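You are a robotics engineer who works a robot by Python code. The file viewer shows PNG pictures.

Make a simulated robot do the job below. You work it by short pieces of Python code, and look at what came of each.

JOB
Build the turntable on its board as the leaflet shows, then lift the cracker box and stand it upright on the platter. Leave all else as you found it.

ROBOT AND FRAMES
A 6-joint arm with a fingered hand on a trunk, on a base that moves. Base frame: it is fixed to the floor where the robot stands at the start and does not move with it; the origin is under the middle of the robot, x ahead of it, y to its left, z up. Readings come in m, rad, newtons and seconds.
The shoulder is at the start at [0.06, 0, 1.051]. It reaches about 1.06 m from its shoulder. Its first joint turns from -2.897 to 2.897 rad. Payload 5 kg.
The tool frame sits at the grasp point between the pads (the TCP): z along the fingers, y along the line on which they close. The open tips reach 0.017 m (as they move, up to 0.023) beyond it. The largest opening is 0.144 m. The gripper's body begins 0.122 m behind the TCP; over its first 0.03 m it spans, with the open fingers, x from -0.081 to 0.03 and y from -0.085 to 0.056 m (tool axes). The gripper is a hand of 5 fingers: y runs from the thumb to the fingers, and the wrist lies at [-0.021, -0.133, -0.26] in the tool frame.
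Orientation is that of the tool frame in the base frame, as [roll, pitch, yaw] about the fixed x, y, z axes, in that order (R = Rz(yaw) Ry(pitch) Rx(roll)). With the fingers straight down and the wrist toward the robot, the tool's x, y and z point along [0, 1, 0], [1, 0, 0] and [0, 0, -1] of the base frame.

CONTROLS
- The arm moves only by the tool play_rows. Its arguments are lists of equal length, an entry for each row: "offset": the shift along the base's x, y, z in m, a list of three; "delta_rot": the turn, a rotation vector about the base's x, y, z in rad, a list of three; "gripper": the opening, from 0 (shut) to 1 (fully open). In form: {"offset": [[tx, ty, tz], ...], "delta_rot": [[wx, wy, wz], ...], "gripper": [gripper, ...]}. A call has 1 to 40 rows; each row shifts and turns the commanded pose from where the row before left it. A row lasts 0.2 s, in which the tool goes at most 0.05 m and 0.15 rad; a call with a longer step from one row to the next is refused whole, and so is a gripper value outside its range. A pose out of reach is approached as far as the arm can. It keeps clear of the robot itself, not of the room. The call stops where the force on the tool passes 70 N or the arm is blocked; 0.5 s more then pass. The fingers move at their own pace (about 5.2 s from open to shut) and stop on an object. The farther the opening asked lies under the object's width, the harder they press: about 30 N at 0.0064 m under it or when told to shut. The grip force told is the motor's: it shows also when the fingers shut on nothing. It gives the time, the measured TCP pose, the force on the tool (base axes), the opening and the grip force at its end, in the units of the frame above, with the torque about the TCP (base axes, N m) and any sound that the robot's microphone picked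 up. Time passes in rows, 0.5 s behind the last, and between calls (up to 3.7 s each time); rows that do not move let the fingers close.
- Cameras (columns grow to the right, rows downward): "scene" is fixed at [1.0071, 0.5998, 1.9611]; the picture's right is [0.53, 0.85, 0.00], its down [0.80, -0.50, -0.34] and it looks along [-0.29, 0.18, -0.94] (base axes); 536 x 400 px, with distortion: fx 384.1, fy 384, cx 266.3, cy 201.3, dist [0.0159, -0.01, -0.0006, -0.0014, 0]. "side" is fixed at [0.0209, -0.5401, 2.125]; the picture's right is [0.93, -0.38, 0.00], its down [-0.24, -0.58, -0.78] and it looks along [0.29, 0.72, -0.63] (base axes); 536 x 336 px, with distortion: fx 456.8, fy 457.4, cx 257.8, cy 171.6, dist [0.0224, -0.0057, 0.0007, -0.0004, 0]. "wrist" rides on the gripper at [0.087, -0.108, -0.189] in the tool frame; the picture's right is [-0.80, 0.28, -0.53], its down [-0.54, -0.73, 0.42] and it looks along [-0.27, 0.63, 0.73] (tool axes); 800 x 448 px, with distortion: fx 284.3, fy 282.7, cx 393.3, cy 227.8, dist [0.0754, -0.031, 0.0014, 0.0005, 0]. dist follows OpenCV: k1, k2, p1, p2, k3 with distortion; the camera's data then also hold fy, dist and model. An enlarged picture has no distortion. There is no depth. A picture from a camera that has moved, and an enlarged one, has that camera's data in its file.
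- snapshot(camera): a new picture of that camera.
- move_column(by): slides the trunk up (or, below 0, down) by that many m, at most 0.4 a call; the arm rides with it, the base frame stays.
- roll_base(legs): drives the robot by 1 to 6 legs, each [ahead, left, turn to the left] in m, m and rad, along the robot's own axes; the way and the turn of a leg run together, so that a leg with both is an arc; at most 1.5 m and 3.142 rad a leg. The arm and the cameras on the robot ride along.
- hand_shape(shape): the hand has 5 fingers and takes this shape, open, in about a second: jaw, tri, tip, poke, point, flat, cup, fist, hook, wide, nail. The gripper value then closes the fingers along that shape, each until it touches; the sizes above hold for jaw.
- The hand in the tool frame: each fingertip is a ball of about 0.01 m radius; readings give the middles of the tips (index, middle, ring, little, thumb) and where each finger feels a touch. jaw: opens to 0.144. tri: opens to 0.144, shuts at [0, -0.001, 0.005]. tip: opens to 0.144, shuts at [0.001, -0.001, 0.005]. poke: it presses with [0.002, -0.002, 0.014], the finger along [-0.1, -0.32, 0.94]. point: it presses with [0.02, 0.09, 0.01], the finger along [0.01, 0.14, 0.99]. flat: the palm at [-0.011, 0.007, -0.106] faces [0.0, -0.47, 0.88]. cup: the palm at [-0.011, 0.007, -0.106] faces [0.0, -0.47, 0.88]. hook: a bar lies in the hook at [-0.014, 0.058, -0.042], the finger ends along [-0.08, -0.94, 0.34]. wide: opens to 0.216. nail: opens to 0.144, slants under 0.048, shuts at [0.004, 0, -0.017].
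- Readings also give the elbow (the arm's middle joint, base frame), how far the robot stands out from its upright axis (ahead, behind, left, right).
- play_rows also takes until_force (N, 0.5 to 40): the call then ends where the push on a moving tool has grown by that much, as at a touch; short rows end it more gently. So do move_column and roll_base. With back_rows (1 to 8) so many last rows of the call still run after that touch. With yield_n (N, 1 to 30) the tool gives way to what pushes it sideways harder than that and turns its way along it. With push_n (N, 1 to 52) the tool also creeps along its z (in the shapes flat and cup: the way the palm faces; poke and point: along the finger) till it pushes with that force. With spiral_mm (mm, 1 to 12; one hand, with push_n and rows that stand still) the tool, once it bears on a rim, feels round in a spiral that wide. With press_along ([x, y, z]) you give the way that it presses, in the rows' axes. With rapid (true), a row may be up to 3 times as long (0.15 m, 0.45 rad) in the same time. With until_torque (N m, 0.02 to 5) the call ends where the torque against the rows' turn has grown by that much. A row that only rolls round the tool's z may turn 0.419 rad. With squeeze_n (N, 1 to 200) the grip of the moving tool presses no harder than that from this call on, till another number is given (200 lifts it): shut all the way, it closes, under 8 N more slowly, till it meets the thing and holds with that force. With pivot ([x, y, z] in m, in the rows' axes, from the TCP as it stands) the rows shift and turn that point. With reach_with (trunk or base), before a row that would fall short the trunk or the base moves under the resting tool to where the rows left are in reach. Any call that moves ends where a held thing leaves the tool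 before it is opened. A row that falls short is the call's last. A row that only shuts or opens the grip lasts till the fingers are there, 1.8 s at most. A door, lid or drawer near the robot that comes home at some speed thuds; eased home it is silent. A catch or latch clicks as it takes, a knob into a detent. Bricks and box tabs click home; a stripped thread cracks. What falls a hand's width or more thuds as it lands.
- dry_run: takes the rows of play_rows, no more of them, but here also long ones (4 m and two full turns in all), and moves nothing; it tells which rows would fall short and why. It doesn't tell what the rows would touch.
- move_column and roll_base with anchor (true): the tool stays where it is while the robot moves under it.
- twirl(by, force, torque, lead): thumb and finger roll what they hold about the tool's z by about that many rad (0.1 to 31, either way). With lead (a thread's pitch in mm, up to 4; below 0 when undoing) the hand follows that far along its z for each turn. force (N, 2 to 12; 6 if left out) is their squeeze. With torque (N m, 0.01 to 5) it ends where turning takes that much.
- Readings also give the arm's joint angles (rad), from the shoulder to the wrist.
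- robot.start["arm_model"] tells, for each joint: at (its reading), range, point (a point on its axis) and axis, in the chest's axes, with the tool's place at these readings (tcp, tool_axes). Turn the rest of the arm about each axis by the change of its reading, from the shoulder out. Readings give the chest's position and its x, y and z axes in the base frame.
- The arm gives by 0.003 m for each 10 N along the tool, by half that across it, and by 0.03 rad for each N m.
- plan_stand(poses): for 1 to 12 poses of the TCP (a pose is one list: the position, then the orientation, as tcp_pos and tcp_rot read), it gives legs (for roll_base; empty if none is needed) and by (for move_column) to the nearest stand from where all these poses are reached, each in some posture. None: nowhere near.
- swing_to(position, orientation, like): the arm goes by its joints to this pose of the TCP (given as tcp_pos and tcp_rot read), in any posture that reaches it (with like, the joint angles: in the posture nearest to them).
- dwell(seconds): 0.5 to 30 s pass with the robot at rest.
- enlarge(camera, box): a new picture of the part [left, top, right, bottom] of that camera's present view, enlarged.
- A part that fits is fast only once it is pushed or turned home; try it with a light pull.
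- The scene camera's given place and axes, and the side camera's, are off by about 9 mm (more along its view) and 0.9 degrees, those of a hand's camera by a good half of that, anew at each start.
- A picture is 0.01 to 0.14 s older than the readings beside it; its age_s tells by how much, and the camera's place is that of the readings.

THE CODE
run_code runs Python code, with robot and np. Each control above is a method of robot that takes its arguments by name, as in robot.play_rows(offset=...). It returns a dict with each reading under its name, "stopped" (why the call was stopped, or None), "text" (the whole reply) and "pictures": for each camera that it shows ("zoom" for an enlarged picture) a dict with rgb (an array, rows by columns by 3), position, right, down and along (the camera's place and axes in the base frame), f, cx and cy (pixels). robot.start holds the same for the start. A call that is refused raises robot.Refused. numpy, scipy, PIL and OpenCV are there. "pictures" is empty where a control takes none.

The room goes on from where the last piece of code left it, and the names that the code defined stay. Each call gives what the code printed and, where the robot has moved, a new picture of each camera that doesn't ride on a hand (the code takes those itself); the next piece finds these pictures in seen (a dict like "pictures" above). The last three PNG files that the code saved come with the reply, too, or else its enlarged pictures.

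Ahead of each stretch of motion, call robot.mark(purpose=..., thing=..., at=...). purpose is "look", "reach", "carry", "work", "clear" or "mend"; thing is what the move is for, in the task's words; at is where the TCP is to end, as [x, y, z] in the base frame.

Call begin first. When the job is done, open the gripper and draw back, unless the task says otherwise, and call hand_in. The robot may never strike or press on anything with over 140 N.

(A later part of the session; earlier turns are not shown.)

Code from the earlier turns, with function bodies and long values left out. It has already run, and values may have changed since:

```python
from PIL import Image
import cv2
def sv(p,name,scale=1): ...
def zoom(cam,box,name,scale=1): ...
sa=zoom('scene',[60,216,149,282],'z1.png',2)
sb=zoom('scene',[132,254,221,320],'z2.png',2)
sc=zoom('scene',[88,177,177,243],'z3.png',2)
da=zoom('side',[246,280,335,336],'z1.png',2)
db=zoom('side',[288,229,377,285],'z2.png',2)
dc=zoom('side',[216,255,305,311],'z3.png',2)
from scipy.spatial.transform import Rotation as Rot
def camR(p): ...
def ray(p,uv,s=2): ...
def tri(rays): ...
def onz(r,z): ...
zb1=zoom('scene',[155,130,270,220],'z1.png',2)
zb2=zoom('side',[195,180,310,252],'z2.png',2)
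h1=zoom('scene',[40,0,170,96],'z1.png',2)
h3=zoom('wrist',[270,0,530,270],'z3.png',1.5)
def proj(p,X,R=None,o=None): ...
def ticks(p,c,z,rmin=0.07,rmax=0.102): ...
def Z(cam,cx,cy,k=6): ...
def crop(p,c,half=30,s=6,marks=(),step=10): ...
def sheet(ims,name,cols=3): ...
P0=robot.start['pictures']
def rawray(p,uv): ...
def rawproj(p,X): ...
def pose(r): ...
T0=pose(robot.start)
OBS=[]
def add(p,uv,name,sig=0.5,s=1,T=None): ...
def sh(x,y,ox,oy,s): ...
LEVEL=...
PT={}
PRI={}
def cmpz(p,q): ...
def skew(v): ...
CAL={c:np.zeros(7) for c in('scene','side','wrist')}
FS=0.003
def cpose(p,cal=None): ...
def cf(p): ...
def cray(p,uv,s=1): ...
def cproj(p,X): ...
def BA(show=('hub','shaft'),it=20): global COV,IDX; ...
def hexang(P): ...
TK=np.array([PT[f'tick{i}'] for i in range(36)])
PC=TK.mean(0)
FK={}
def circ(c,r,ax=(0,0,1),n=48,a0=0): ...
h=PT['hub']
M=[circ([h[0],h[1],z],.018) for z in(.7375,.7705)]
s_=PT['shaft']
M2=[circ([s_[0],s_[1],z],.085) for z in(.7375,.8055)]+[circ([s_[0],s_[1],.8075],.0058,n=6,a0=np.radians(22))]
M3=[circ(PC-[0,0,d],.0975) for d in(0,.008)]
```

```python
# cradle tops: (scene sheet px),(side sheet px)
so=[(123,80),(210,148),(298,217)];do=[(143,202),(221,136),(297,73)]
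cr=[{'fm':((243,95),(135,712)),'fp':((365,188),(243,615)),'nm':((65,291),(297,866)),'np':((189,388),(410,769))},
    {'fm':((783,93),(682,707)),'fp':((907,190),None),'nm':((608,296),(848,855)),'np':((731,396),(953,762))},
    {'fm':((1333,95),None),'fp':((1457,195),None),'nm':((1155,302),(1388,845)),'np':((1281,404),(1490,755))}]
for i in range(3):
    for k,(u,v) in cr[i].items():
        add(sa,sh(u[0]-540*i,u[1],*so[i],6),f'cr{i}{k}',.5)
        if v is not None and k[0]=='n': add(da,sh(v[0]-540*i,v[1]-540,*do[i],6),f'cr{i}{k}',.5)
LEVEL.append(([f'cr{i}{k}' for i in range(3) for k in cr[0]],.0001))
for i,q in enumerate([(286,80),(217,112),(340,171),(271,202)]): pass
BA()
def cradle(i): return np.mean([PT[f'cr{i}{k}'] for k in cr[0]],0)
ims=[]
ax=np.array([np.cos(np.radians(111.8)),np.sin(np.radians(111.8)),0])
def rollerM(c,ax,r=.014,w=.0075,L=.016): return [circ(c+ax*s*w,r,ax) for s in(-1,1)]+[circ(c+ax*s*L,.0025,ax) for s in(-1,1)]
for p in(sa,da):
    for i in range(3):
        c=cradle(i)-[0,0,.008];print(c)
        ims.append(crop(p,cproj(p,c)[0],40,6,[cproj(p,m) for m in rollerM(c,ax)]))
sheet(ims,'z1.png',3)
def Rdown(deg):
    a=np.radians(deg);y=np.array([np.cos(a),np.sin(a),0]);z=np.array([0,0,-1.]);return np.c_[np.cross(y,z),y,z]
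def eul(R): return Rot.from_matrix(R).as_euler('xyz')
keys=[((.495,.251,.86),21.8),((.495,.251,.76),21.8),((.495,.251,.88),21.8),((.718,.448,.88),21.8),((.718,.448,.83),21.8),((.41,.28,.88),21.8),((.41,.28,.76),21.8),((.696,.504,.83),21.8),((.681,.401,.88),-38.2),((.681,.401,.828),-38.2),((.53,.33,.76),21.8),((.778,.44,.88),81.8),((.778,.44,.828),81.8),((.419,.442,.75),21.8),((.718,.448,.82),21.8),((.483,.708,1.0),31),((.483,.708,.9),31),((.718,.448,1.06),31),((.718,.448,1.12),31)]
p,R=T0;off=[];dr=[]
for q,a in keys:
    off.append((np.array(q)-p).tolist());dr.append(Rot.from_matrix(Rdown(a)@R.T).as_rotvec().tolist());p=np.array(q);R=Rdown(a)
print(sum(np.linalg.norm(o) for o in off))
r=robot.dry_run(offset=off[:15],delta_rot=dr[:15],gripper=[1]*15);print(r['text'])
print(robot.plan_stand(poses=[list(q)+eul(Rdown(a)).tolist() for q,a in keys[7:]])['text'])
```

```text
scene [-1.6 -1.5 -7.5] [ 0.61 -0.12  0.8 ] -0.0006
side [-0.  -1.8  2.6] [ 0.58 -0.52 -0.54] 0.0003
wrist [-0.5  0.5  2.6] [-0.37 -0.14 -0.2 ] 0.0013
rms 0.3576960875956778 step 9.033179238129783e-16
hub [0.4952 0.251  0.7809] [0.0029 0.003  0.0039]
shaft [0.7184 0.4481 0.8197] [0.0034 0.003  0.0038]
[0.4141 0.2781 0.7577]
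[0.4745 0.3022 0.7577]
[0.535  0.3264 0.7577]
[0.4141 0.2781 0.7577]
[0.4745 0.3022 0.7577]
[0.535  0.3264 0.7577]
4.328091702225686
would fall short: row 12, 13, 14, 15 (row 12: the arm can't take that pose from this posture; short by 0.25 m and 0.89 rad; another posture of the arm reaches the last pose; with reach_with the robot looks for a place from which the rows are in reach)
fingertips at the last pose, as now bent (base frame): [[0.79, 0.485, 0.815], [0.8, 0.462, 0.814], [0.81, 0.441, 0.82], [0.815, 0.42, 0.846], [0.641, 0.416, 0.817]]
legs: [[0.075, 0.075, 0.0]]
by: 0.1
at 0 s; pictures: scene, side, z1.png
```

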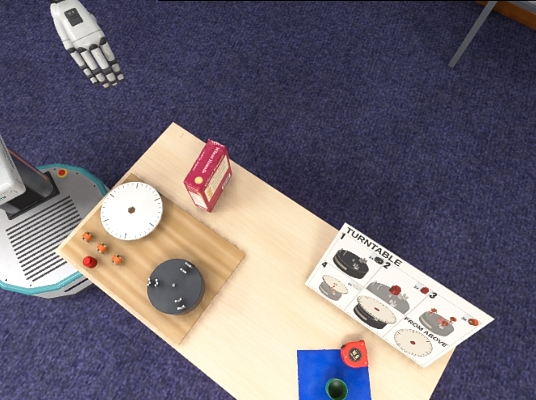

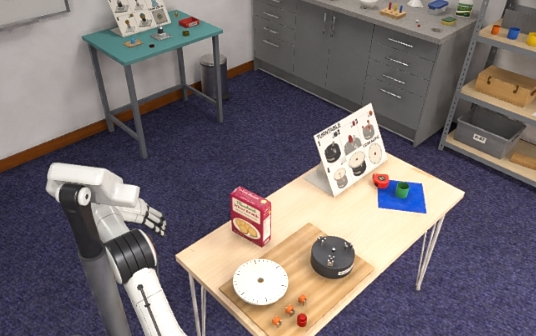

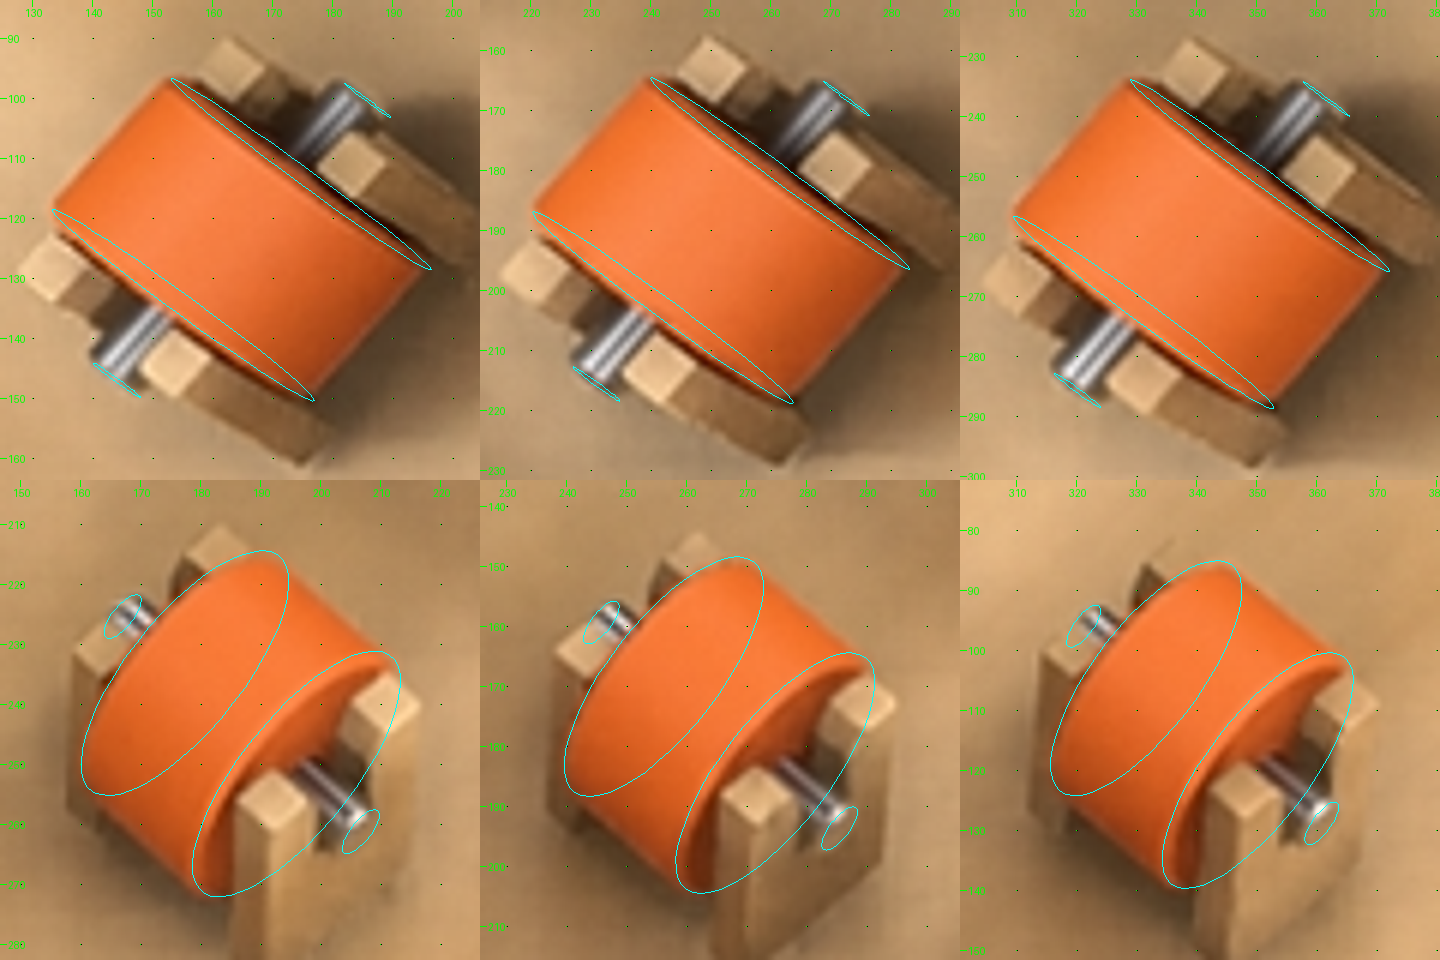

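```python
AM=robot.start['arm_model'];Q0=np.array(AM['at']);QR=np.array(AM['range']);JJ=[0,1,3,4,5,6]
def FKin(q,full=False):
    R=np.eye(3);t=np.zeros(3);P=[];A=[]
    for j in JJ:
        a=np.array(AM['axis'][j]);a=a/np.linalg.norm(a);p=np.array(AM['point'][j])
        P.append(R@p+t);A.append(R@a)
        Rj=cv2.Rodrigues(a*(q[j]-Q0[j]))[0]
        t=t+R@(p-Rj@p);R=R@Rj
    x=R@np.array(AM['tcp'])+t;Rt=R@np.array(AM['tool_axes']).T
    return (x,Rt,np.array(P),np.array(A)) if full else (x,Rt)
def IK(x,Rt,q,chest=(0,0,1.0507),it=40):
    q=np.array(q,float);x=np.array(x)-chest
    for k in range(it):
        y,R,P,A=FKin(q,True)
        e=np.r_[x-y,.3*Rot.from_matrix(Rt@R.T).as_rotvec()]
        J=np.r_[np.cross(A,y-P).T,.3*A.T]
        if np.linalg.norm(e)<1e-5: break
        d=np.linalg.solve(J.T@J+1e-5*np.eye(6),J.T@e);d*=min(1,.3/np.abs(d).max())
        q[JJ]+=d
    return q,np.linalg.norm(e),np.linalg.svd(J)[1][-1]
def trace(keys,chest,q=None,p=None,R=None,show=True):
    q=np.array(robot.start['joint angles']) if q is None else q
    if p is None: p,R=FKin(q);p=p+chest
    for x,a in keys:
        Rt=Rdown(a) if np.isscalar(a) else a
        w=Rot.from_matrix(Rt@R.T).as_rotvec();n=20;ms=9;me=0;mg=9
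        for k in range(1,n+1):
            q,e,s=IK(p+(np.array(x)-p)*k/n,Rot.from_rotvec(w*k/n).as_matrix()@R,q,np.array(chest));ms=min(ms,s);me=max(me,e);mg=min(mg,np.minimum(q-QR[:,0],QR[:,1]-q)[JJ].min())
        p=np.array(x);R=Rt
        if show: print(np.round(x,3),a if np.isscalar(a) else '',q[JJ].round(2),'err %.3f sv %.3f margin %.2f'%(me,ms,mg))
    return q
for ch in[(0,0,1.0507),(0,0,1.17),(0,0,.9)]:
    print(ch);trace(keys,ch)
```

```text
(0, 0, 1.0507)
[0.495 0.251 0.86 ] 21.8 [-0.52  0.08  2.34 -0.83  0.14  0.87] err 0.000 sv 0.016 margin 0.18
[0.495 0.251 0.76 ] 21.8 [-0.52  0.34  2.35 -2.76  0.24  2.76] err 0.000 sv 0.010 margin 0.10
[0.495 0.251 0.88 ] 21.8 [-0.52  0.03  2.33 -0.61  0.19  0.62] err 0.000 sv 0.010 margin 0.14
[0.718 0.448 0.88 ] 21.8 [-0.61  0.77  1.24 -0.44  0.6   0.28] err 0.000 sv 0.023 margin 0.28
[0.718 0.448 0.83 ] 21.8 [-0.61  0.83  1.27 -0.47  0.51  0.37] err 0.000 sv 0.062 margin 1.21
[0.41 0.28 0.88] 21.8 [-0.74 -0.1   2.47 -1.03  0.31  1.14] err 0.000 sv 0.030 margin 0.09
[0.41 0.28 0.76] 21.8 [-0.74  0.25  2.51 -2.46  0.36  2.59] err 0.000 sv 0.025 margin 0.06
[0.696 0.504 0.83 ] 21.8 [-0.7   0.88  1.18 -0.56  0.58  0.47] err 0.000 sv 0.024 margin 0.11
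[0.681 0.401 0.88 ] -38.2 [-0.75  0.85  1.1  -1.1   1.4   1.29] err 0.000 sv 0.066 margin 1.06
[0.681 0.401 0.828] -38.2 [-0.75  0.91  1.13 -1.09  1.31  1.38] err 0.000 sv 0.076 margin 1.07
[0.53 0.33 0.76] 21.8 [-0.64  0.46  2.13 -2.09  0.2   2.21] err 0.000 sv 0.021 margin 0.44
[0.778 0.44  0.88 ] 81.8 [-0.4   1.29  0.32 -2.17 -1.44  2.42] err 0.022 sv 0.003 margin 0.24
[0.778 0.44  0.828] 81.8 [-0.4   1.35  0.32 -2.18 -1.37  2.36] err 0.022 sv 0.020 margin 0.28
[0.419 0.442 0.75 ] 21.8 [-1.    0.5   2.11 -4.65 -0.41  5.38] err 0.000 sv 0.005 margin -2.37
[0.718 0.448 0.82 ] 21.8 [-0.61  0.84  1.27 -3.37 -0.49  3.77] err 0.000 sv 0.033 margin -2.31
[0.483 0.708 1.   ] 31 [-1.1   0.84  0.83 -3.25 -1.11  4.15] err 0.000 sv 0.059 margin -1.15
[0.483 0.708 0.9  ] 31 [-1.1   0.88  1.   -3.39 -0.88  4.2 ] err 0.000 sv 0.060 margin -1.20
[0.718 0.448 1.06 ] 31 [-0.58  0.67  0.95 -2.9  -1.02  3.47] err 0.000 sv 0.068 margin -1.17
[0.718 0.448 1.12 ] 31 [-0.58  0.71  0.75 -2.83 -1.22  3.53] err 0.000 sv 0.051 margin -0.52
(0, 0, 1.17)
[0.495 0.251 0.86 ] 21.8 [-0.52  0.39  2.35 -2.86  0.29  2.83] err 0.000 sv 0.032 margin 0.00
[0.495 0.251 0.76 ] 21.8 [-0.52  0.7   2.27 -3.09  0.54  2.94] err 0.000 sv 0.037 margin -0.22
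[0.495 0.251 0.88 ] 21.8 [-0.52  0.33  2.35 -2.76  0.24  2.76] err 0.000 sv 0.028 margin -0.22
[0.718 0.448 0.88 ] 21.8 [-0.61  0.93  1.27 -0.54  0.39  0.5 ] err 0.000 sv 0.014 margin 0.17
[0.718 0.448 0.83 ] 21.8 [-0.61  1.02  1.25 -0.61  0.32  0.62] err 0.000 sv 0.038 margin 1.04
[0.41 0.28 0.88] 21.8 [-0.74  0.24  2.51 -2.45  0.36  2.58] err 0.000 sv 0.018 margin 0.06
[0.41 0.28 0.76] 21.8 [-0.74  0.66  2.41 -2.91  0.67  2.92] err 0.000 sv 0.038 margin -0.05
[0.696 0.504 0.83 ] 21.8 [-0.7   1.07  1.15 -0.68  0.41  0.7 ] err 0.000 sv 0.022 margin -0.01
[0.681 0.401 0.88 ] -38.2 [-0.75  1.01  1.13 -1.1   1.23  1.49] err 0.000 sv 0.047 margin 1.01
[0.681 0.401 0.828] -38.2 [-0.75  1.1   1.1  -1.11  1.17  1.56] err 0.000 sv 0.076 margin 0.96
[0.53 0.33 0.76] 21.8 [-0.64  0.77  2.05 -2.76  0.4   2.79] err 0.000 sv 0.040 margin 0.10
[0.778 0.44  0.88 ] 81.8 [-0.4   1.38  0.43 -6.    1.23  4.69] err 0.015 sv 0.008 margin -3.14
[0.778 0.44  0.828] 81.8 [-0.4   1.44  0.43 -5.96  1.16  4.67] err 0.019 sv 0.008 margin -3.14
[0.419 0.442 0.75 ] 21.8 [-1.    0.8   2.02 -2.25  0.49  2.56] err 0.000 sv 0.016 margin -3.09
[0.718 0.448 0.82 ] 21.8 [-0.61  1.04  1.24 -0.63  0.31  0.64] err 0.000 sv 0.023 margin 0.47
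[0.483 0.708 1.   ] 31 [-1.1   0.9   1.02 -0.72  0.84  0.63] err 0.000 sv 0.038 margin 0.98
[0.483 0.708 0.9  ] 31 [-1.1   1.02  1.05 -0.79  0.68  0.81] err 0.000 sv 0.064 margin 0.99
[0.718 0.448 1.06 ] 31 [-0.58  0.71  1.18 -0.23  0.7  -0.11] err 0.000 sv 0.064 margin 1.06
[0.718 0.448 1.12 ] 31 [-0.58  0.68  1.09 -0.26  0.85 -0.16] err 0.000 sv 0.078 margin 1.05
(0, 0, 0.9)
[0.495 0.251 0.86 ] 21.8 [-0.53 -0.17  2.17 -0.33  0.59  0.13] err 0.000 sv 0.061 margin 0.33
[0.495 0.251 0.76 ] 21.8 [-0.52 -0.03  2.3  -0.44  0.28  0.41] err 0.000 sv 0.032 margin 0.27
[0.495 0.251 0.88 ] 21.8 [-0.53 -0.19  2.14 -0.33  0.65  0.09] err 0.000 sv 0.034 margin 0.27
[0.718 0.448 0.88 ] 21.8 [-0.61  0.67  1.03 -0.45  0.96  0.07] err 0.000 sv 0.068 margin 0.47
[0.718 0.448 0.83 ] 21.8 [-0.61  0.69  1.12 -0.43  0.83  0.14] err 0.000 sv 0.073 margin 1.00
[0.41 0.28 0.88] 21.8 [-0.74 -0.34  2.27 -0.56  0.74  0.4 ] err 0.000 sv 0.070 margin 0.30
[0.41 0.28 0.76] 21.8 [-0.74 -0.17  2.45 -0.81  0.38  0.88] err 0.000 sv 0.041 margin 0.12
[0.696 0.504 0.83 ] 21.8 [-0.7   0.75  1.02 -0.51  0.9   0.22] err 0.000 sv 0.042 margin 0.17
[0.681 0.401 0.88 ] -38.2 [-0.75  0.78  0.86 -1.17  1.72  0.96] err 0.000 sv 0.057 margin 0.82
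[0.681 0.401 0.828] -38.2 [-0.75  0.78  0.97 -1.13  1.59  1.09] err 0.000 sv 0.058 margin 0.83
[0.53 0.33 0.76] 21.8 [-0.64  0.16  2.08 -0.62  0.36  0.62] err 0.000 sv 0.042 margin 0.48
[0.778 0.44  0.88 ] 81.8 [-0.4   1.29 -0.04 -0.03  1.81 -1.49] err 0.046 sv 0.006 margin -0.08
[0.778 0.44  0.828] 81.8 [-0.4   1.36 -0.04 -0.    1.75 -1.5 ] err 0.046 sv 0.006 margin -0.08
[0.419 0.442 0.75 ] 21.8 [-1.    2.25 -1.66 -1.45  2.59 -0.7 ] err 0.013 sv 0.006 margin -1.69
[0.718 0.448 0.82 ] 21.8 [-0.61  1.7  -0.73 -0.74  1.87 -0.4 ] err 0.000 sv 0.078 margin -1.66
[0.483 0.708 1.   ] 31 [-1.1   0.95  0.28 -0.8   1.61  0.06] err 0.023 sv 0.001 margin -0.76
[0.483 0.708 0.9  ] 31 [-1.1   0.85  0.68 -0.72  1.26  0.29] err 0.021 sv 0.001 margin 0.12
[0.718 0.448 1.06 ] 31 [-0.58  0.92  0.16 -0.53  1.69 -0.47] err 0.021 sv 0.012 margin 0.13
[0.718 0.448 1.12 ] 31 [-0.58  0.86  0.16 -0.54  1.75 -0.48] err 0.051 sv 0.025 margin 0.13
at 0 s; pictures: none, as the robot has not moved
```

```python
def Rlean(deg,lean,pitch=0): # lean>0: the hand's body leans to +x of the tool ; pitch>0: body leans to -y (thumb side)
    return Rdown(deg)@Rot.from_euler('y',-lean,degrees=True).as_matrix()@Rot.from_euler('x',-pitch,degrees=True).as_matrix()
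print(Rlean(0,20)@[0,0,-1],Rdown(0)[:,0],Rlean(0,0,20)@[0,0,-1])
for ch in[(0,0,.9),(0,0,.86)]:
  for L in (15,22):
    print(ch,L)
    k2=[((.495,.251,.84),21.8),((.495,.251,.76),21.8),((.495,.251,.87),21.8),((.718,.448,.87),21.8),((.718,.448,.83),21.8),
    ((.414,.278,.85),Rlean(21.8,L)),((.414,.278,.762),Rlean(21.8,L)),((.696,.504,.88),Rlean(21.8,L)),((.475,.302,.762),Rlean(21.8,L)),((.681,.401,.87),Rlean(-38.2,L)),((.535,.326,.762),Rlean(21.8,L)),((.778,.44,.88),Rlean(81.8,L)),((.778,.44,.828),Rlean(81.8,L)),((.419,.442,.75),21.8),((.718,.448,.85),21.8),((.483,.708,.97),31),((.483,.708,.9),31)]
    trace(k2,ch)
```

```text
[0.     0.342  0.9397] [-0.  1.  0.] [-0.342   0.      0.9397]
(0, 0, 0.9) 15
[0.495 0.251 0.84 ] 21.8 [-0.53 -0.15  2.2  -0.34  0.53  0.16] err 0.000 sv 0.056 margin 0.31
[0.495 0.251 0.76 ] 21.8 [-0.52 -0.03  2.3  -0.44  0.28  0.41] err 0.000 sv 0.032 margin 0.27
[0.495 0.251 0.87 ] 21.8 [-0.53 -0.18  2.15 -0.33  0.62  0.11] err 0.000 sv 0.033 margin 0.27
[0.718 0.448 0.87 ] 21.8 [-0.61  0.67  1.05 -0.44  0.93  0.08] err 0.000 sv 0.065 margin 0.45
[0.718 0.448 0.83 ] 21.8 [-0.61  0.69  1.12 -0.43  0.83  0.14] err 0.000 sv 0.074 margin 1.02
[0.414 0.278 0.85 ]  [-0.91 -0.22  2.25 -1.    0.91  0.67] err 0.000 sv 0.080 margin 0.32
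[0.414 0.278 0.762]  [-0.91 -0.08  2.36 -1.18  0.72  1.02] err 0.000 sv 0.078 margin 0.20
[0.696 0.504 0.88 ]  [-0.79  0.86  0.73 -0.86  1.26  0.11] err 0.000 sv 0.049 margin 0.26
[0.475 0.302 0.762]  [-0.83  0.07  2.19 -1.15  0.67  0.95] err 0.000 sv 0.060 margin 0.37
[0.681 0.401 0.87 ]  [-0.77  1.15  0.25 -1.5   2.28  0.38] err 0.025 sv 0.004 margin 0.21
[0.535 0.326 0.762]  [-0.77  0.22  2.01 -1.09  0.65  0.85] err 0.010 sv 0.024 margin 0.23
[0.778 0.44  0.88 ]  [-0.45  1.02  0.44  0.05  1.34 -1.51] err 0.000 sv 0.024 margin 0.41
[0.778 0.44  0.828]  [-0.45  0.97  0.66  0.16  1.16 -1.54] err 0.000 sv 0.026 margin 0.42
[0.419 0.442 0.75 ] 21.8 [-1.    0.19  2.07 -1.    0.56  1.16] err 0.000 sv 0.045 margin 0.50
[0.718 0.448 0.85 ] 21.8 [-0.61  0.68  1.09 -0.44  0.88  0.11] err 0.000 sv 0.062 margin 0.53
[0.483 0.708 0.97 ] 31 [-1.1   1.01  0.23 -0.81  1.61  0.06] err 0.012 sv 0.013 margin 0.19
[0.483 0.708 0.9  ] 31 [-1.1   0.85  0.68 -0.72  1.26  0.29] err 0.010 sv 0.000 margin 0.17
(0, 0, 0.9) 22
[0.495 0.251 0.84 ] 21.8 [-0.53 -0.15  2.2  -0.34  0.53  0.16] err 0.000 sv 0.056 margin 0.31
[0.495 0.251 0.76 ] 21.8 [-0.52 -0.03  2.3  -0.44  0.28  0.41] err 0.000 sv 0.032 margin 0.27
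[0.495 0.251 0.87 ] 21.8 [-0.53 -0.18  2.15 -0.33  0.62  0.11] err 0.000 sv 0.033 margin 0.27
[0.718 0.448 0.87 ] 21.8 [-0.61  0.67  1.05 -0.44  0.93  0.08] err 0.000 sv 0.065 margin 0.45
[0.718 0.448 0.83 ] 21.8 [-0.61  0.69  1.12 -0.43  0.83  0.14] err 0.000 sv 0.074 margin 1.02
[0.414 0.278 0.85 ]  [-0.99 -0.16  2.22 -1.14  1.04  0.7 ] err 0.000 sv 0.082 margin 0.35
[0.414 0.278 0.762]  [-0.99 -0.02  2.32 -1.28  0.87  1.02] err 0.000 sv 0.094 margin 0.24
[0.696 0.504 0.88 ]  [-0.83  0.93  0.62 -1.01  1.38  0.05] err 0.000 sv 0.040 margin 0.30
[0.475 0.302 0.762]  [-0.9   0.12  2.16 -1.26  0.81  0.95] err 0.000 sv 0.054 margin 0.41
[0.681 0.401 0.87 ]  [-0.77  1.33 -0.06 -1.72  2.55  0.06] err 0.047 sv 0.003 margin -0.10
[0.535 0.326 0.762]  [-0.83  2.21 -1.56 -1.58  2.49 -1.04] err 0.030 sv 0.003 margin -1.60
[0.778 0.44  0.88 ]  [-0.48  1.46 -0.37 -0.18  1.67 -1.53] err 0.000 sv 0.066 margin -1.57
[0.778 0.44  0.828]  [-0.48  1.59 -0.5  -0.17  1.65 -1.53] err 0.000 sv 0.066 margin -0.53
[0.419 0.442 0.75 ] 21.8 [-1.    2.25 -1.66 -1.45  2.59 -0.7 ] err 0.000 sv 0.074 margin -1.69
[0.718 0.448 0.85 ] 21.8 [-0.61  1.63 -0.68 -0.75  1.89 -0.42] err 0.000 sv 0.078 margin -1.66
[0.483 0.708 0.97 ] 31 [-1.1   0.87  0.48 -0.76  1.46  0.16] err 0.006 sv 0.002 margin -0.71
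[0.483 0.708 0.9  ] 31 [-1.1   0.85  0.68 -0.72  1.26  0.29] err 0.005 sv 0.000 margin 0.08
(0, 0, 0.86) 15
[0.495 0.251 0.84 ] 21.8 [-0.53 -0.19  2.14 -0.33  0.65  0.09] err 0.000 sv 0.066 margin 0.36
[0.495 0.251 0.76 ] 21.8 [-0.53 -0.09  2.26 -0.36  0.41  0.26] err 0.000 sv 0.044 margin 0.31
[0.495 0.251 0.87 ] 21.8 [-0.53 -0.21  2.08 -0.34  0.74  0.05] err 0.000 sv 0.046 margin 0.32
[0.718 0.448 0.87 ] 21.8 [-0.61  0.67  0.95 -0.46  1.04  0.02] err 0.000 sv 0.067 margin 0.52
[0.718 0.448 0.83 ] 21.8 [-0.61  0.67  1.05 -0.44  0.93  0.08] err 0.000 sv 0.068 margin 0.93
[0.414 0.278 0.85 ]  [-0.91 -0.25  2.18 -0.96  1.    0.55] err 0.000 sv 0.080 margin 0.39
[0.414 0.278 0.762]  [-0.91 -0.15  2.32 -1.08  0.8   0.85] err 0.000 sv 0.086 margin 0.25
[0.696 0.504 0.88 ]  [-0.79  0.89  0.57 -0.88  1.4  -0.  ] err 0.000 sv 0.035 margin 0.30
[0.475 0.302 0.762]  [-0.83  0.01  2.15 -1.05  0.74  0.79] err 0.000 sv 0.051 margin 0.41
[0.681 0.401 0.87 ]  [-0.77  0.99  0.45 -1.41  2.2   0.49] err 0.036 sv 0.005 margin 0.41
[0.535 0.326 0.762]  [-0.77  0.16  1.97 -1.    0.72  0.7 ] err 0.018 sv 0.000 margin 0.17
[0.778 0.44  0.88 ]  [-0.45  1.24 -0.05 -0.11  1.66 -1.51] err 0.008 sv 0.004 margin -0.09
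[0.778 0.44  0.828]  [-0.45  1.    0.51  0.08  1.29 -1.52] err 0.007 sv 0.002 margin 0.02
[0.419 0.442 0.75 ] 21.8 [-1.    0.13  2.03 -0.9   0.64  1.  ] err 0.000 sv 0.052 margin 0.53
[0.718 0.448 0.85 ] 21.8 [-0.61  0.67  1.01 -0.45  0.99  0.05] err 0.000 sv 0.071 margin 0.56
[0.483 0.708 0.97 ] 31 [-1.1   1.    0.15 -0.83  1.7   0.  ] err 0.028 sv 0.008 margin 0.12
[0.483 0.708 0.9  ] 31 [-1.1   0.92  0.46 -0.76  1.44  0.17] err 0.027 sv 0.004 margin -0.08
(0, 0, 0.86) 22
[0.495 0.251 0.84 ] 21.8 [-0.53 -0.19  2.14 -0.33  0.65  0.09] err 0.000 sv 0.066 margin 0.36
[0.495 0.251 0.76 ] 21.8 [-0.53 -0.09  2.26 -0.36  0.41  0.26] err 0.000 sv 0.044 margin 0.31
[0.495 0.251 0.87 ] 21.8 [-0.53 -0.21  2.08 -0.34  0.74  0.05] err 0.000 sv 0.046 margin 0.32
[0.718 0.448 0.87 ] 21.8 [-0.61  0.67  0.95 -0.46  1.04  0.02] err 0.000 sv 0.067 margin 0.52
[0.718 0.448 0.83 ] 21.8 [-0.61  0.67  1.05 -0.44  0.93  0.08] err 0.000 sv 0.068 margin 0.93
[0.414 0.278 0.85 ]  [-0.99 -0.2   2.15 -1.11  1.12  0.57] err 0.000 sv 0.079 margin 0.42
[0.414 0.278 0.762]  [-0.99 -0.09  2.28 -1.21  0.94  0.86] err 0.000 sv 0.101 margin 0.29
[0.696 0.504 0.88 ]  [-0.83  1.01  0.38 -1.04  1.54 -0.1 ] err 0.000 sv 0.018 margin 0.34
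[0.475 0.302 0.762]  [-0.9   0.06  2.12 -1.18  0.88  0.81] err 0.000 sv 0.043 margin 0.45
[0.681 0.401 0.87 ]  [-0.77  1.1   0.27 -1.52  2.36  0.3 ] err 0.069 sv 0.003 margin 0.24
[0.535 0.326 0.762]  [-0.83  0.2   1.94 -1.15  0.85  0.73] err 0.050 sv 0.020 margin 0.24
[0.778 0.44  0.88 ]  [-0.48  0.86  0.65  0.06  1.17 -1.5 ] err 0.000 sv 0.043 margin 0.61
[0.778 0.44  0.828]  [-0.48  0.83  0.82  0.16  1.01 -1.52] err 0.000 sv 0.044 margin 0.62
[0.419 0.442 0.75 ] 21.8 [-1.    0.13  2.03 -0.9   0.64  1.  ] err 0.000 sv 0.055 margin 0.53
[0.718 0.448 0.85 ] 21.8 [-0.61  0.67  1.01 -0.45  0.99  0.05] err 0.000 sv 0.071 margin 0.56
[0.483 0.708 0.97 ] 31 [-1.1   1.    0.15 -0.83  1.7   0.  ] err 0.028 sv 0.008 margin 0.12
[0.483 0.708 0.9  ] 31 [-1.1   0.92  0.46 -0.76  1.44  0.17] err 0.027 sv 0.004 margin -0.08
at 0 s; pictures: none, as the robot has not moved
```

```python
LAST=robot.start
def rep(r,full=False):
    global LAST
    LAST=r
    if full: print(r['text']);return r
    p,R=pose(r)
    print('t',r['time_s'],'stop',r['stopped'],'| p',p,'yaw %.2f'%np.degrees(np.arctan2(R[1,1],R[0,1])),'z',R[:,2],'| F',r['ft_force'],'M',r['moment'],'w',r['grip_width'],'ff',r['finger_force'])
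    known={'stopped','text','time_s','tcp_pos','tcp_rot','ft_force','moment','grip_width','finger_force','shape','elbow','trunk travel left (down, up)','robot x, y, heading','stands out','chest axes','pictures'}
    for k in r:
        if k not in known: print('  ',k,r[k])
    return r
robot.mark(purpose='reach',thing='red hub',at=[.495,.251,.762])
rep(robot.hand_shape(shape='tri'))
rep(robot.move_column(by=-.15),True)
```

```text
t 0.9 stop None | p [0.0345 0.6205 0.9973] yaw -0.05 z [ 0.0026 -0.     -1.    ] | F [0.1, -0.1, -0.6] M [0.02, 0.02, -0.04] w 0.1432 ff 0.1
   fingertips [[0.0123, 0.0806, 0.0048], [-0.0123, 0.0818, 0.0055], [-0.0367, -0.011, -0.0714], [-0.0521, -0.012, -0.0818], [0.0007, -0.0834, 0.0028]]
   joint angles [-1.829, 0.532, 0.0, 1.321, -1.19, 1.808, 1.379]
   chest position [-0.0002, 0.0012, 1.0507]
time_s: 3.3
tcp_pos: [0.0355, 0.6207, 0.8477]
tcp_rot: [3.139, 0.0, 1.57]
ft_force: [-0.7, 1.2, -0.1]
moment: [-0.01, 0.0, 0.04]
grip_width: 0.1432
finger_force: 0.0
shape: tri
fingertips: [[0.0123, 0.0806, 0.0048], [-0.0123, 0.0818, 0.0055], [-0.0354, -0.0094, -0.0777], [-0.0502, -0.0124, -0.0865], [0.0007, -0.0834, 0.0028]]
joint angles: [-1.829, 0.531, 0.0, 1.321, -1.189, 1.806, 1.379]
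elbow: [0.0064, 0.2057, 1.1864]
trunk travel left (down, up): [-0.31, 0.28]
robot x, y, heading: [0.0013, 0.0028, -0.001]
stands out: [0.319, 0.319, 0.726, 0.319]
chest position: [0.0004, 0.0016, 0.9003]
chest axes: [[1.0, 0.0, 0.0007], [0.0, 1.0, -0.0022], [-0.0007, 0.0022, 1.0]]
at 3 s; pictures: scene, side
```

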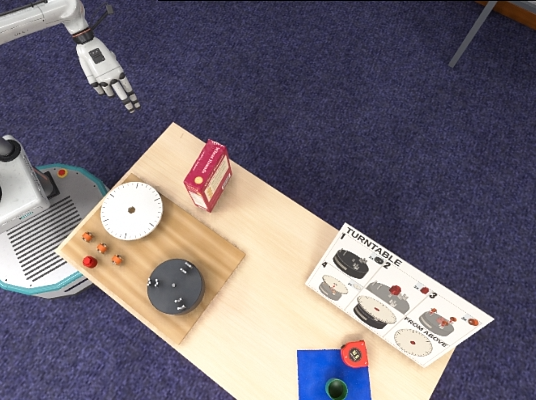

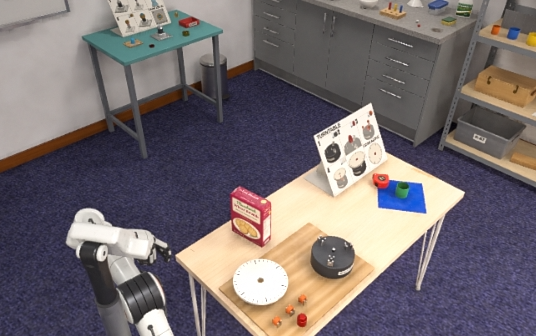

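```python
def ZX(cam,X,k=6):
    if cam=='wrist':
        P=robot.snapshot(camera='wrist')['pictures']['wrist']
    else: P=P0[cam]
    P=dict(P);P['cam']=cam;R,o=cpose(P)
    K=np.array([[P['f'],0,P['cx']],[0,P.get('fy',P['f']),P['cy']],[0,0,1]])
    uv=cv2.projectPoints((np.atleast_2d(X)-o)@R,np.zeros(3),np.zeros(3),K,np.array(P['dist']))[0][0,0]
    return Z(cam,uv[0],uv[1],k)
def now():
    r=robot.snapshot(camera='wrist');return r
r=now();print(r.keys())
T1=pose(r) if 'tcp_pos' in r else pose(LAST)
g1=Z('scene',97,57); g1w=ZX('wrist',[.42,.62,.8],2.5)
from scipy.interpolate import CubicSpline
def path(p0,R0,wps,R1=None,step=.04,blend=.04,rotspan=(0,1),nmin=2):
    P=[np.array(p0,float)]+[np.array(w,float) for w in wps];D=[P[0]]
    for i in range(1,len(P)-1):
        a=P[i-1]-P[i];b=P[i+1]-P[i];la,lb=np.linalg.norm(a),np.linalg.norm(b)
        A=P[i]+a/la*min(blend,la*.5);B=P[i]+b/lb*min(blend*1.5,lb*.5)
        for t in np.linspace(0,1,12): D.append((1-t)**2*A+2*t*(1-t)*P[i]+t*t*B)
    D.append(P[-1]);D=np.array(D);s=np.r_[0,np.cumsum(np.linalg.norm(np.diff(D,axis=0),axis=1))]
    w=Rot.from_matrix((R0 if R1 is None else R1)@R0.T).as_rotvec()
    n=nmin
    while True:
        v=np.minimum(1,np.minimum(np.arange(n)+.7,np.arange(n)[::-1]+.7)/3);u=np.r_[0,np.cumsum(v)]/v.sum()
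        X=np.array([np.interp(u*s[-1],s,D[:,k]) for k in range(3)]).T
        ur=np.clip((u-rotspan[0])/(rotspan[1]-rotspan[0]),0,1)
        off=np.diff(X,axis=0);dr=np.outer(np.diff(ur),w)
        if np.linalg.norm(off,axis=1).max()<=step and np.linalg.norm(dr,axis=1).max()<=.12: break
        n+=1
    return off,dr
GRIP=1.
def go(wps,R1=None,g=None,step=.04,blend=.04,rotspan=(0,1),hold=0,dry=False,frm=None,gfrom=0,nmin=2,**kw):
    global GRIP
    p0,R0=pose(LAST) if frm is None else frm
    off,dr=path(p0,R0,wps,R1,step,blend,rotspan,nmin)
    off=np.r_[off,np.zeros((hold,3))];dr=np.r_[dr,np.zeros((hold,3))]
    g=GRIP if g is None else g
    G=[float(GRIP if i<gfrom else g) for i in range(len(off))]
    a=dict(offset=off.tolist(),delta_rot=dr.tolist(),gripper=G)
    if dry: print(len(off),robot.dry_run(**a)['text']);return
    GRIP=g
    return rep(robot.play_rows(**a,**kw))
YAW=21.8
hv=np.r_[PT['hub'][:2],.815]
go([[.44,.295,.85],hv],Rdown(YAW),.42,dry=True)
sv(g1,'z1.png',2);sv(g1w,'z2.png',1.5)
```

```text
dict_keys(['stopped', 'text', 'taken', 'pictures'])
18 every row is in reach
fingertips at the last pose, as now bent (base frame): [[0.566, 0.291, 0.81], [0.576, 0.27, 0.809], [0.5, 0.214, 0.894], [0.504, 0.198, 0.903], [0.419, 0.219, 0.813]]
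at 3 s; pictures: scene, side, z1.png, z2.png
```

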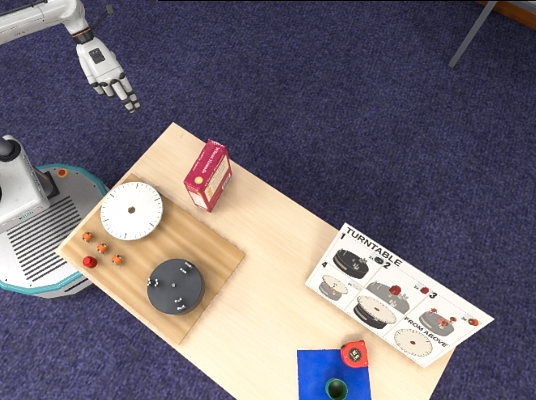

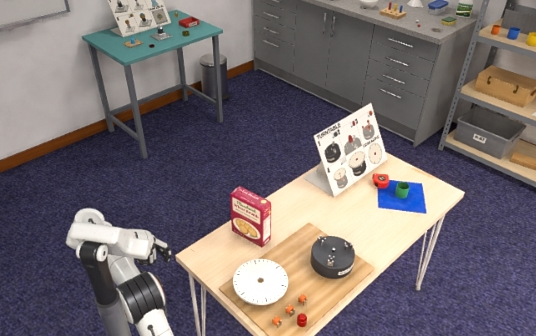

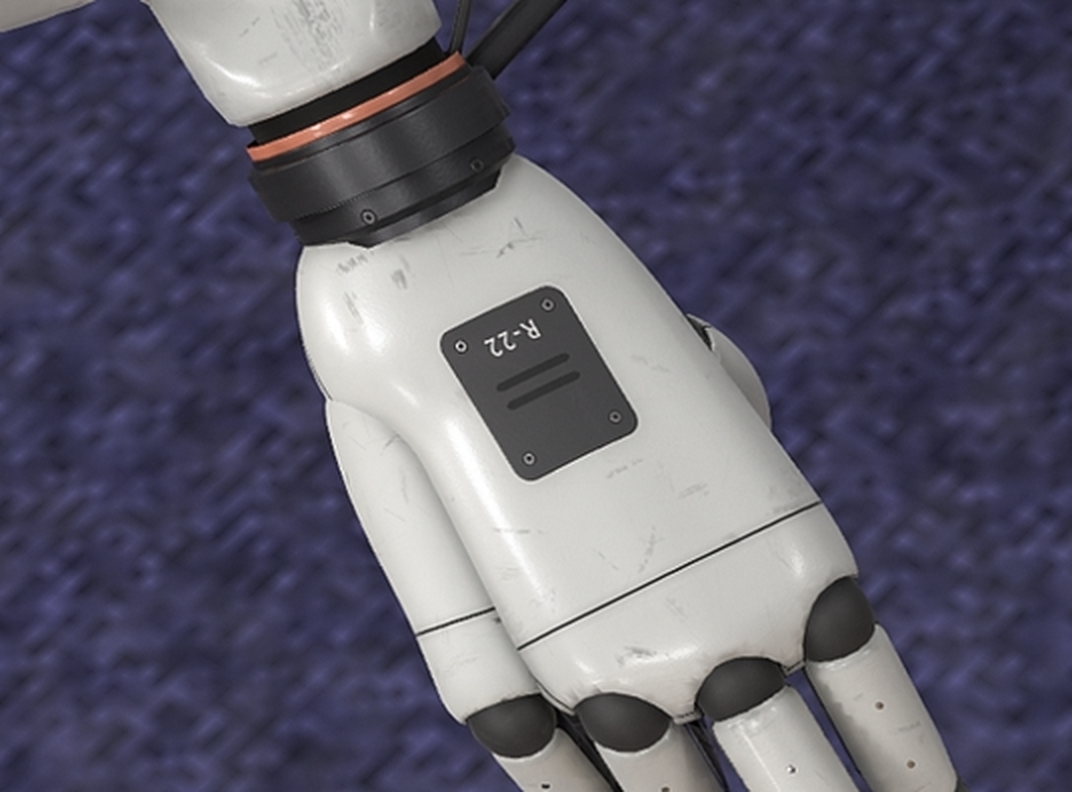

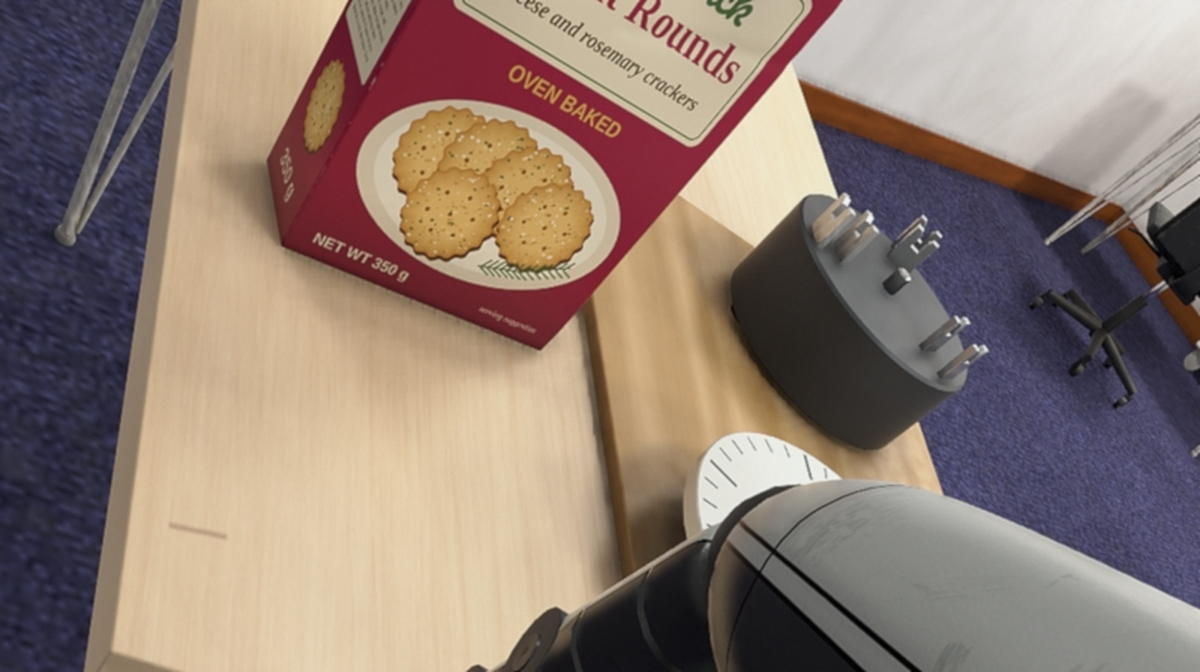

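```python
for i,(u,v) in enumerate(zip([(286,80),(217,112),(340,171),(271,202)],[(547.5,304),(461,345.5),(615,417),(528.5,458)])):
    add(h1,u,f'hs{i}',.7,2,T0);add(g1,v,f'hs{i}',.7,2,T1)
for n,q in {'bxBfm':(283,246),'bxBnm':(540,349),'scr0':(170,524),'scr1':(227,538),'T1':(111,651),'shaft':(904,274)}.items(): add(g1w,q,n,1.5,1.5)
BA(('hub','shaft','hs0'))
hv=np.r_[PT['hub'][:2],.815]
go([[.44,.295,.85],hv],Rdown(YAW),.42)
T2=pose(LAST)
g2=ZX('scene',T2[0]+T2[1]@PT['hs0']);g2w=ZX('wrist',PT['hub'],2.);g2s=ZX('side',PT['hub']+[0,0,.02]);g2c=ZX('scene',PT['hub'])
sv(g2,'z1.png',2);sv(g2w,'z2.png',2);sheet([Image.fromarray(p['rgb']) for p in(g2s,g2c)],'z3.png')
```

```text
scene [-0.9 -1.8 -8.1] [ 0.59 -0.16  0.81] -0.0007
side [-0.4 -1.1  0.2] [ 0.59 -0.51 -0.55] 0.0004
wrist [-0.5  0.4  3.1] [-0.4  -0.1  -0.28] 0.001
rms 0.35792161812411166 step 5.884392872806597e-16
hub [0.4948 0.2502 0.7806] [0.0029 0.0029 0.0033]
shaft [0.7183 0.4475 0.8193] [0.0032 0.003  0.0033]
hs0 [-0.0054 -0.0285 -0.1717] [0.0025 0.0062 0.0058]
t 7.8 stop None | p [0.4958 0.2503 0.8154] yaw 21.73 z [-0.0048 -0.003  -1.    ] | F [-0.4, -0.1, 0.1] M [0.0, -0.02, 0.01] w 0.0603 ff 0.1
   fingertips [[0.0118, 0.0395, 0.0062], [-0.0137, 0.0406, 0.005], [-0.0354, -0.0094, -0.0777], [-0.0512, -0.0108, -0.088], [0.0003, -0.0414, 0.0048]]
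   joint angles [-0.517, -0.119, 0.0, 2.234, -0.333, 0.461, 0.194]
   joints allow a turn about the tool's z of [0.0, 0.0]
   chest position [-0.0004, 0.0008, 0.9014]
at 8 s; pictures: scene, side, z1.png, z2.png, z3.png
```

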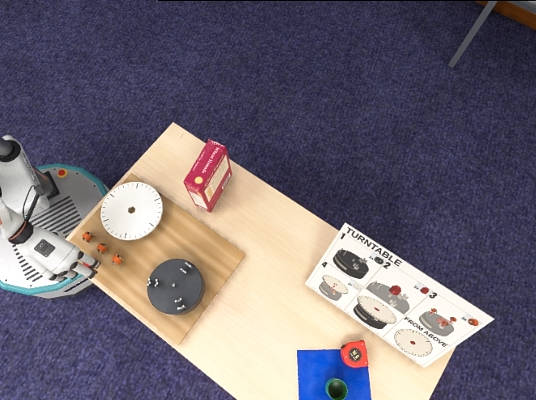

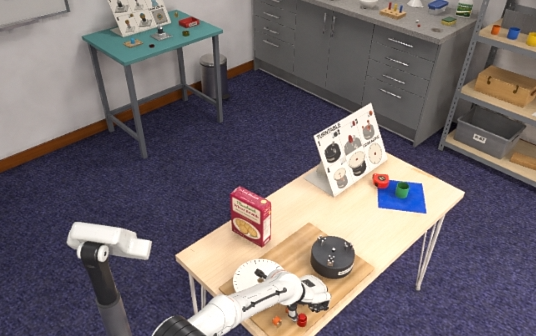

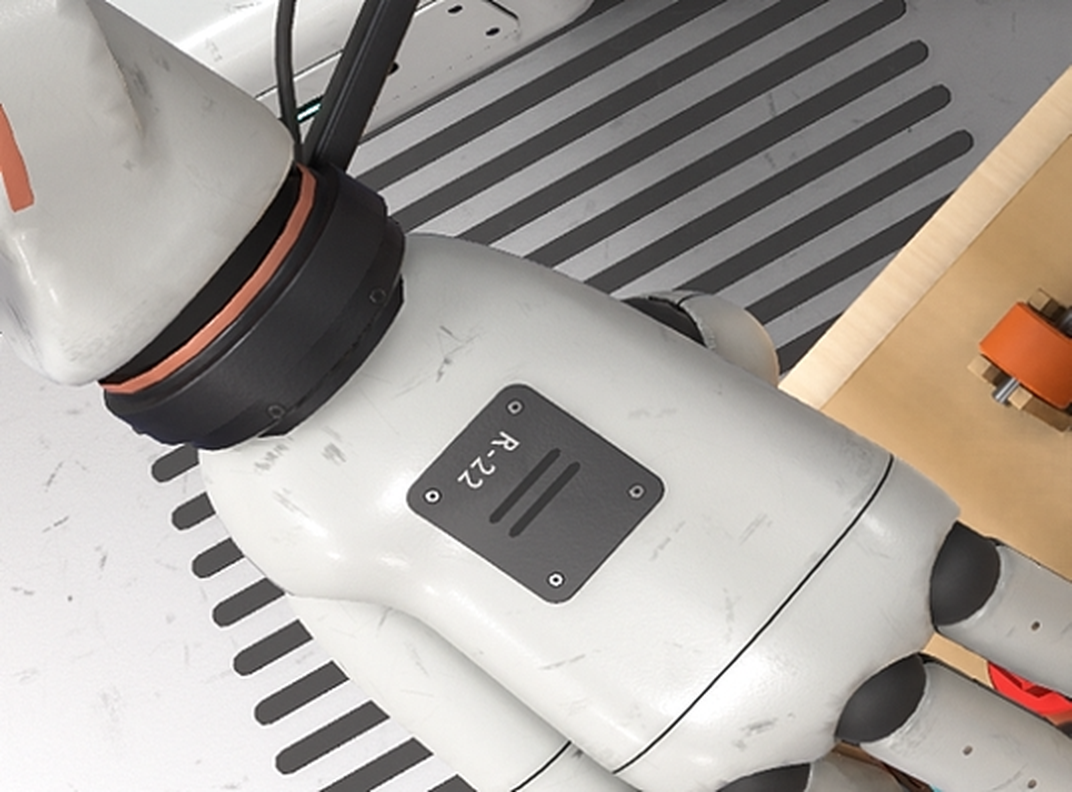

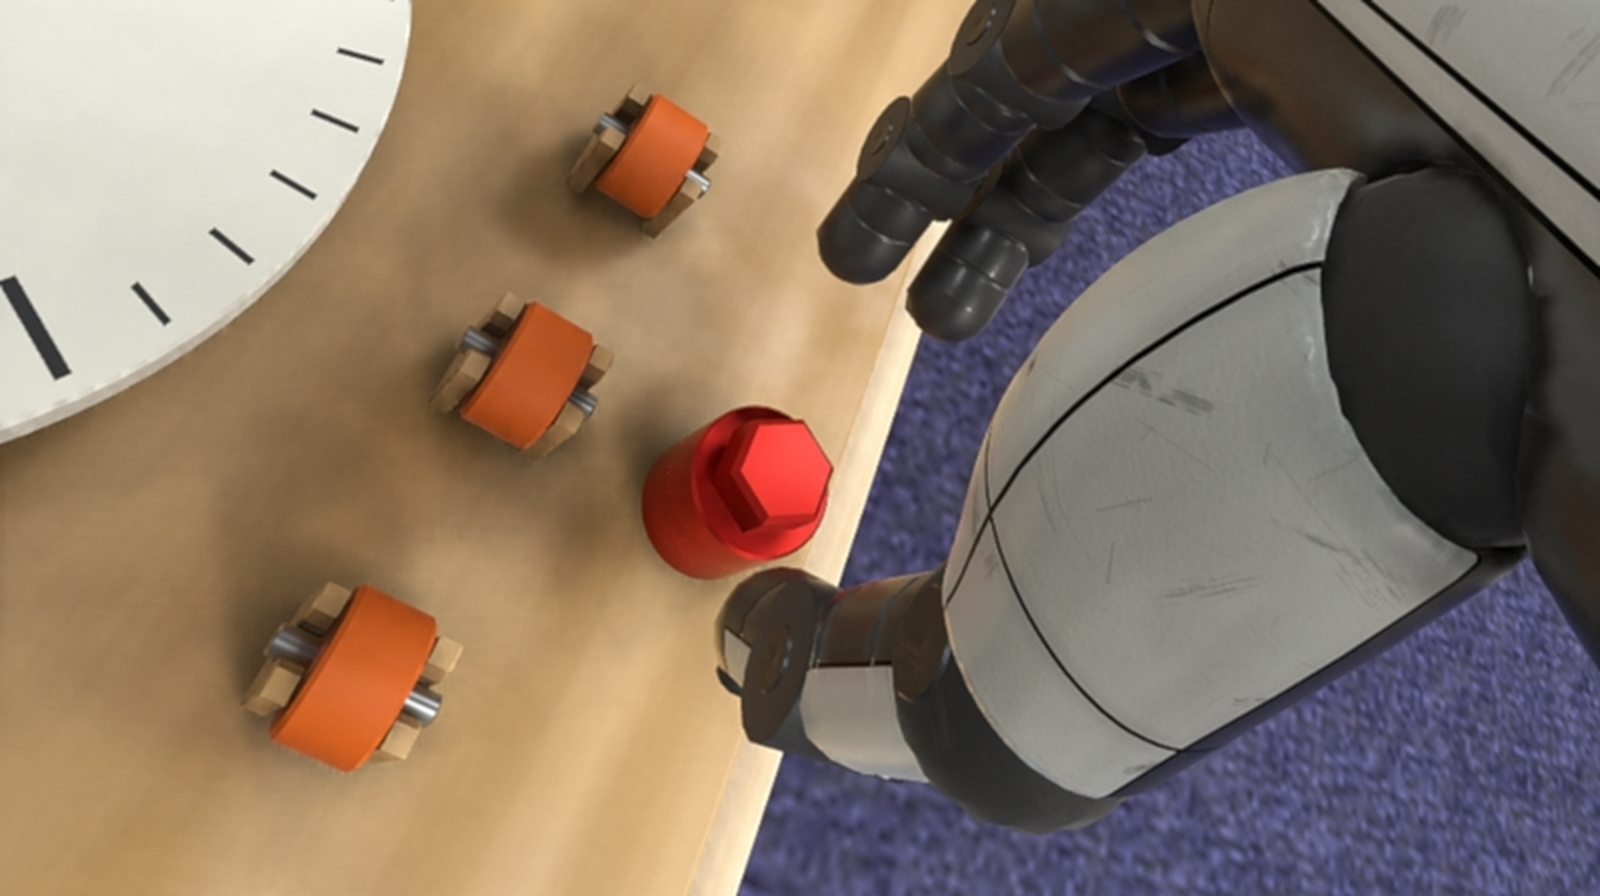

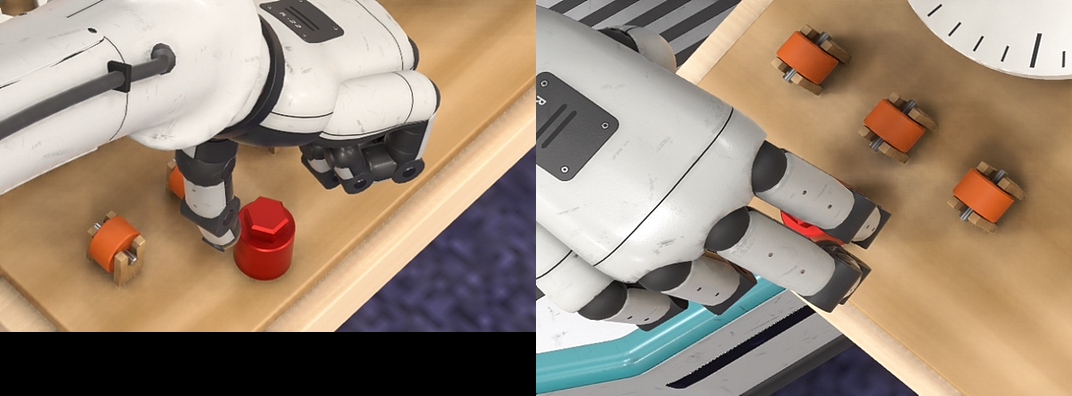

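```python
for i,v in enumerate([(515.5,407),(433,496),(636.5,491),(556.5,580)]): add(g2,v,f'hs{i}',.7,2,T2)
for n,q in {'hub':(784,468),'tick26':(34,328),'tick27':(151,303),'tick28':(231,246),'tick29':(293,184),'tick30':(335,121),'tick31':(360,56),'cr0nm':(399,740),'cr0np':(446,655),'cr1np':(599,361)}.items():
    print(n,cproj(g2w,PT[n])[0]*2+.5,q); add(g2w,q,n,1.5,2)
BA(('hub','shaft','hs0'))
g2p=ZX('side',T2[0]+T2[1]@PT['hs0'])
HS=lambda T:[T[0]+T[1]@PT[f'hs{i}'] for i in range(4)]
crop(g2p,cproj(g2p,np.mean(HS(T2),0))[0],50,8,list(cproj(g2p,HS(T2)))).save('z1.png')
def ball(p,c,r=.01):
    return cproj(p,circ(c,r,c-cpose(p)[1]))
def tips(r=None):
    r=LAST if r is None else r;p,R=pose(r);return p+np.array(r['fingertips'])@R.T
crop(g2w,(400,224),(200,200),3,[ball(g2w,t) for t in tips()[[0,1,4]]],50).save('z2.png')
```

```text
hub [795.5401 455.8042] (784, 468)
tick26 [ 58.2416 313.7188] (34, 328)
tick27 [171.3043 290.9876] (151, 303)
tick28 [249.8256 235.1676] (231, 246)
tick29 [309.8671 174.8832] (293, 184)
tick30 [350.5171 112.4524] (335, 121)
tick31 [375.0576  48.9259] (360, 56)
cr0nm [415.6436 720.2606] (399, 740)
cr0np [459.8992 635.483 ] (446, 655)
cr1np [612.3401 346.9232] (599, 361)
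scene [-4.9 -1.  -6.8] [ 0.58 -0.16  0.96] 0.0004
side [-3.5  0.8  1.7] [ 0.59 -0.39 -0.45] 0.0013
wrist [ 1.7 -0.   5. ] [-0.5  -0.03 -0.23] 0.0009
rms 0.3604962666430143 step 5.902729369737472e-16
hub [0.4929 0.2484 0.7819] [0.0021 0.002  0.0029]
shaft [0.7163 0.4445 0.8205] [0.0018 0.0018 0.0029]
hs0 [-0.0069 -0.0308 -0.1693] [0.0021 0.0025 0.0036]
at 8 s; pictures: z1.png, z2.png
```

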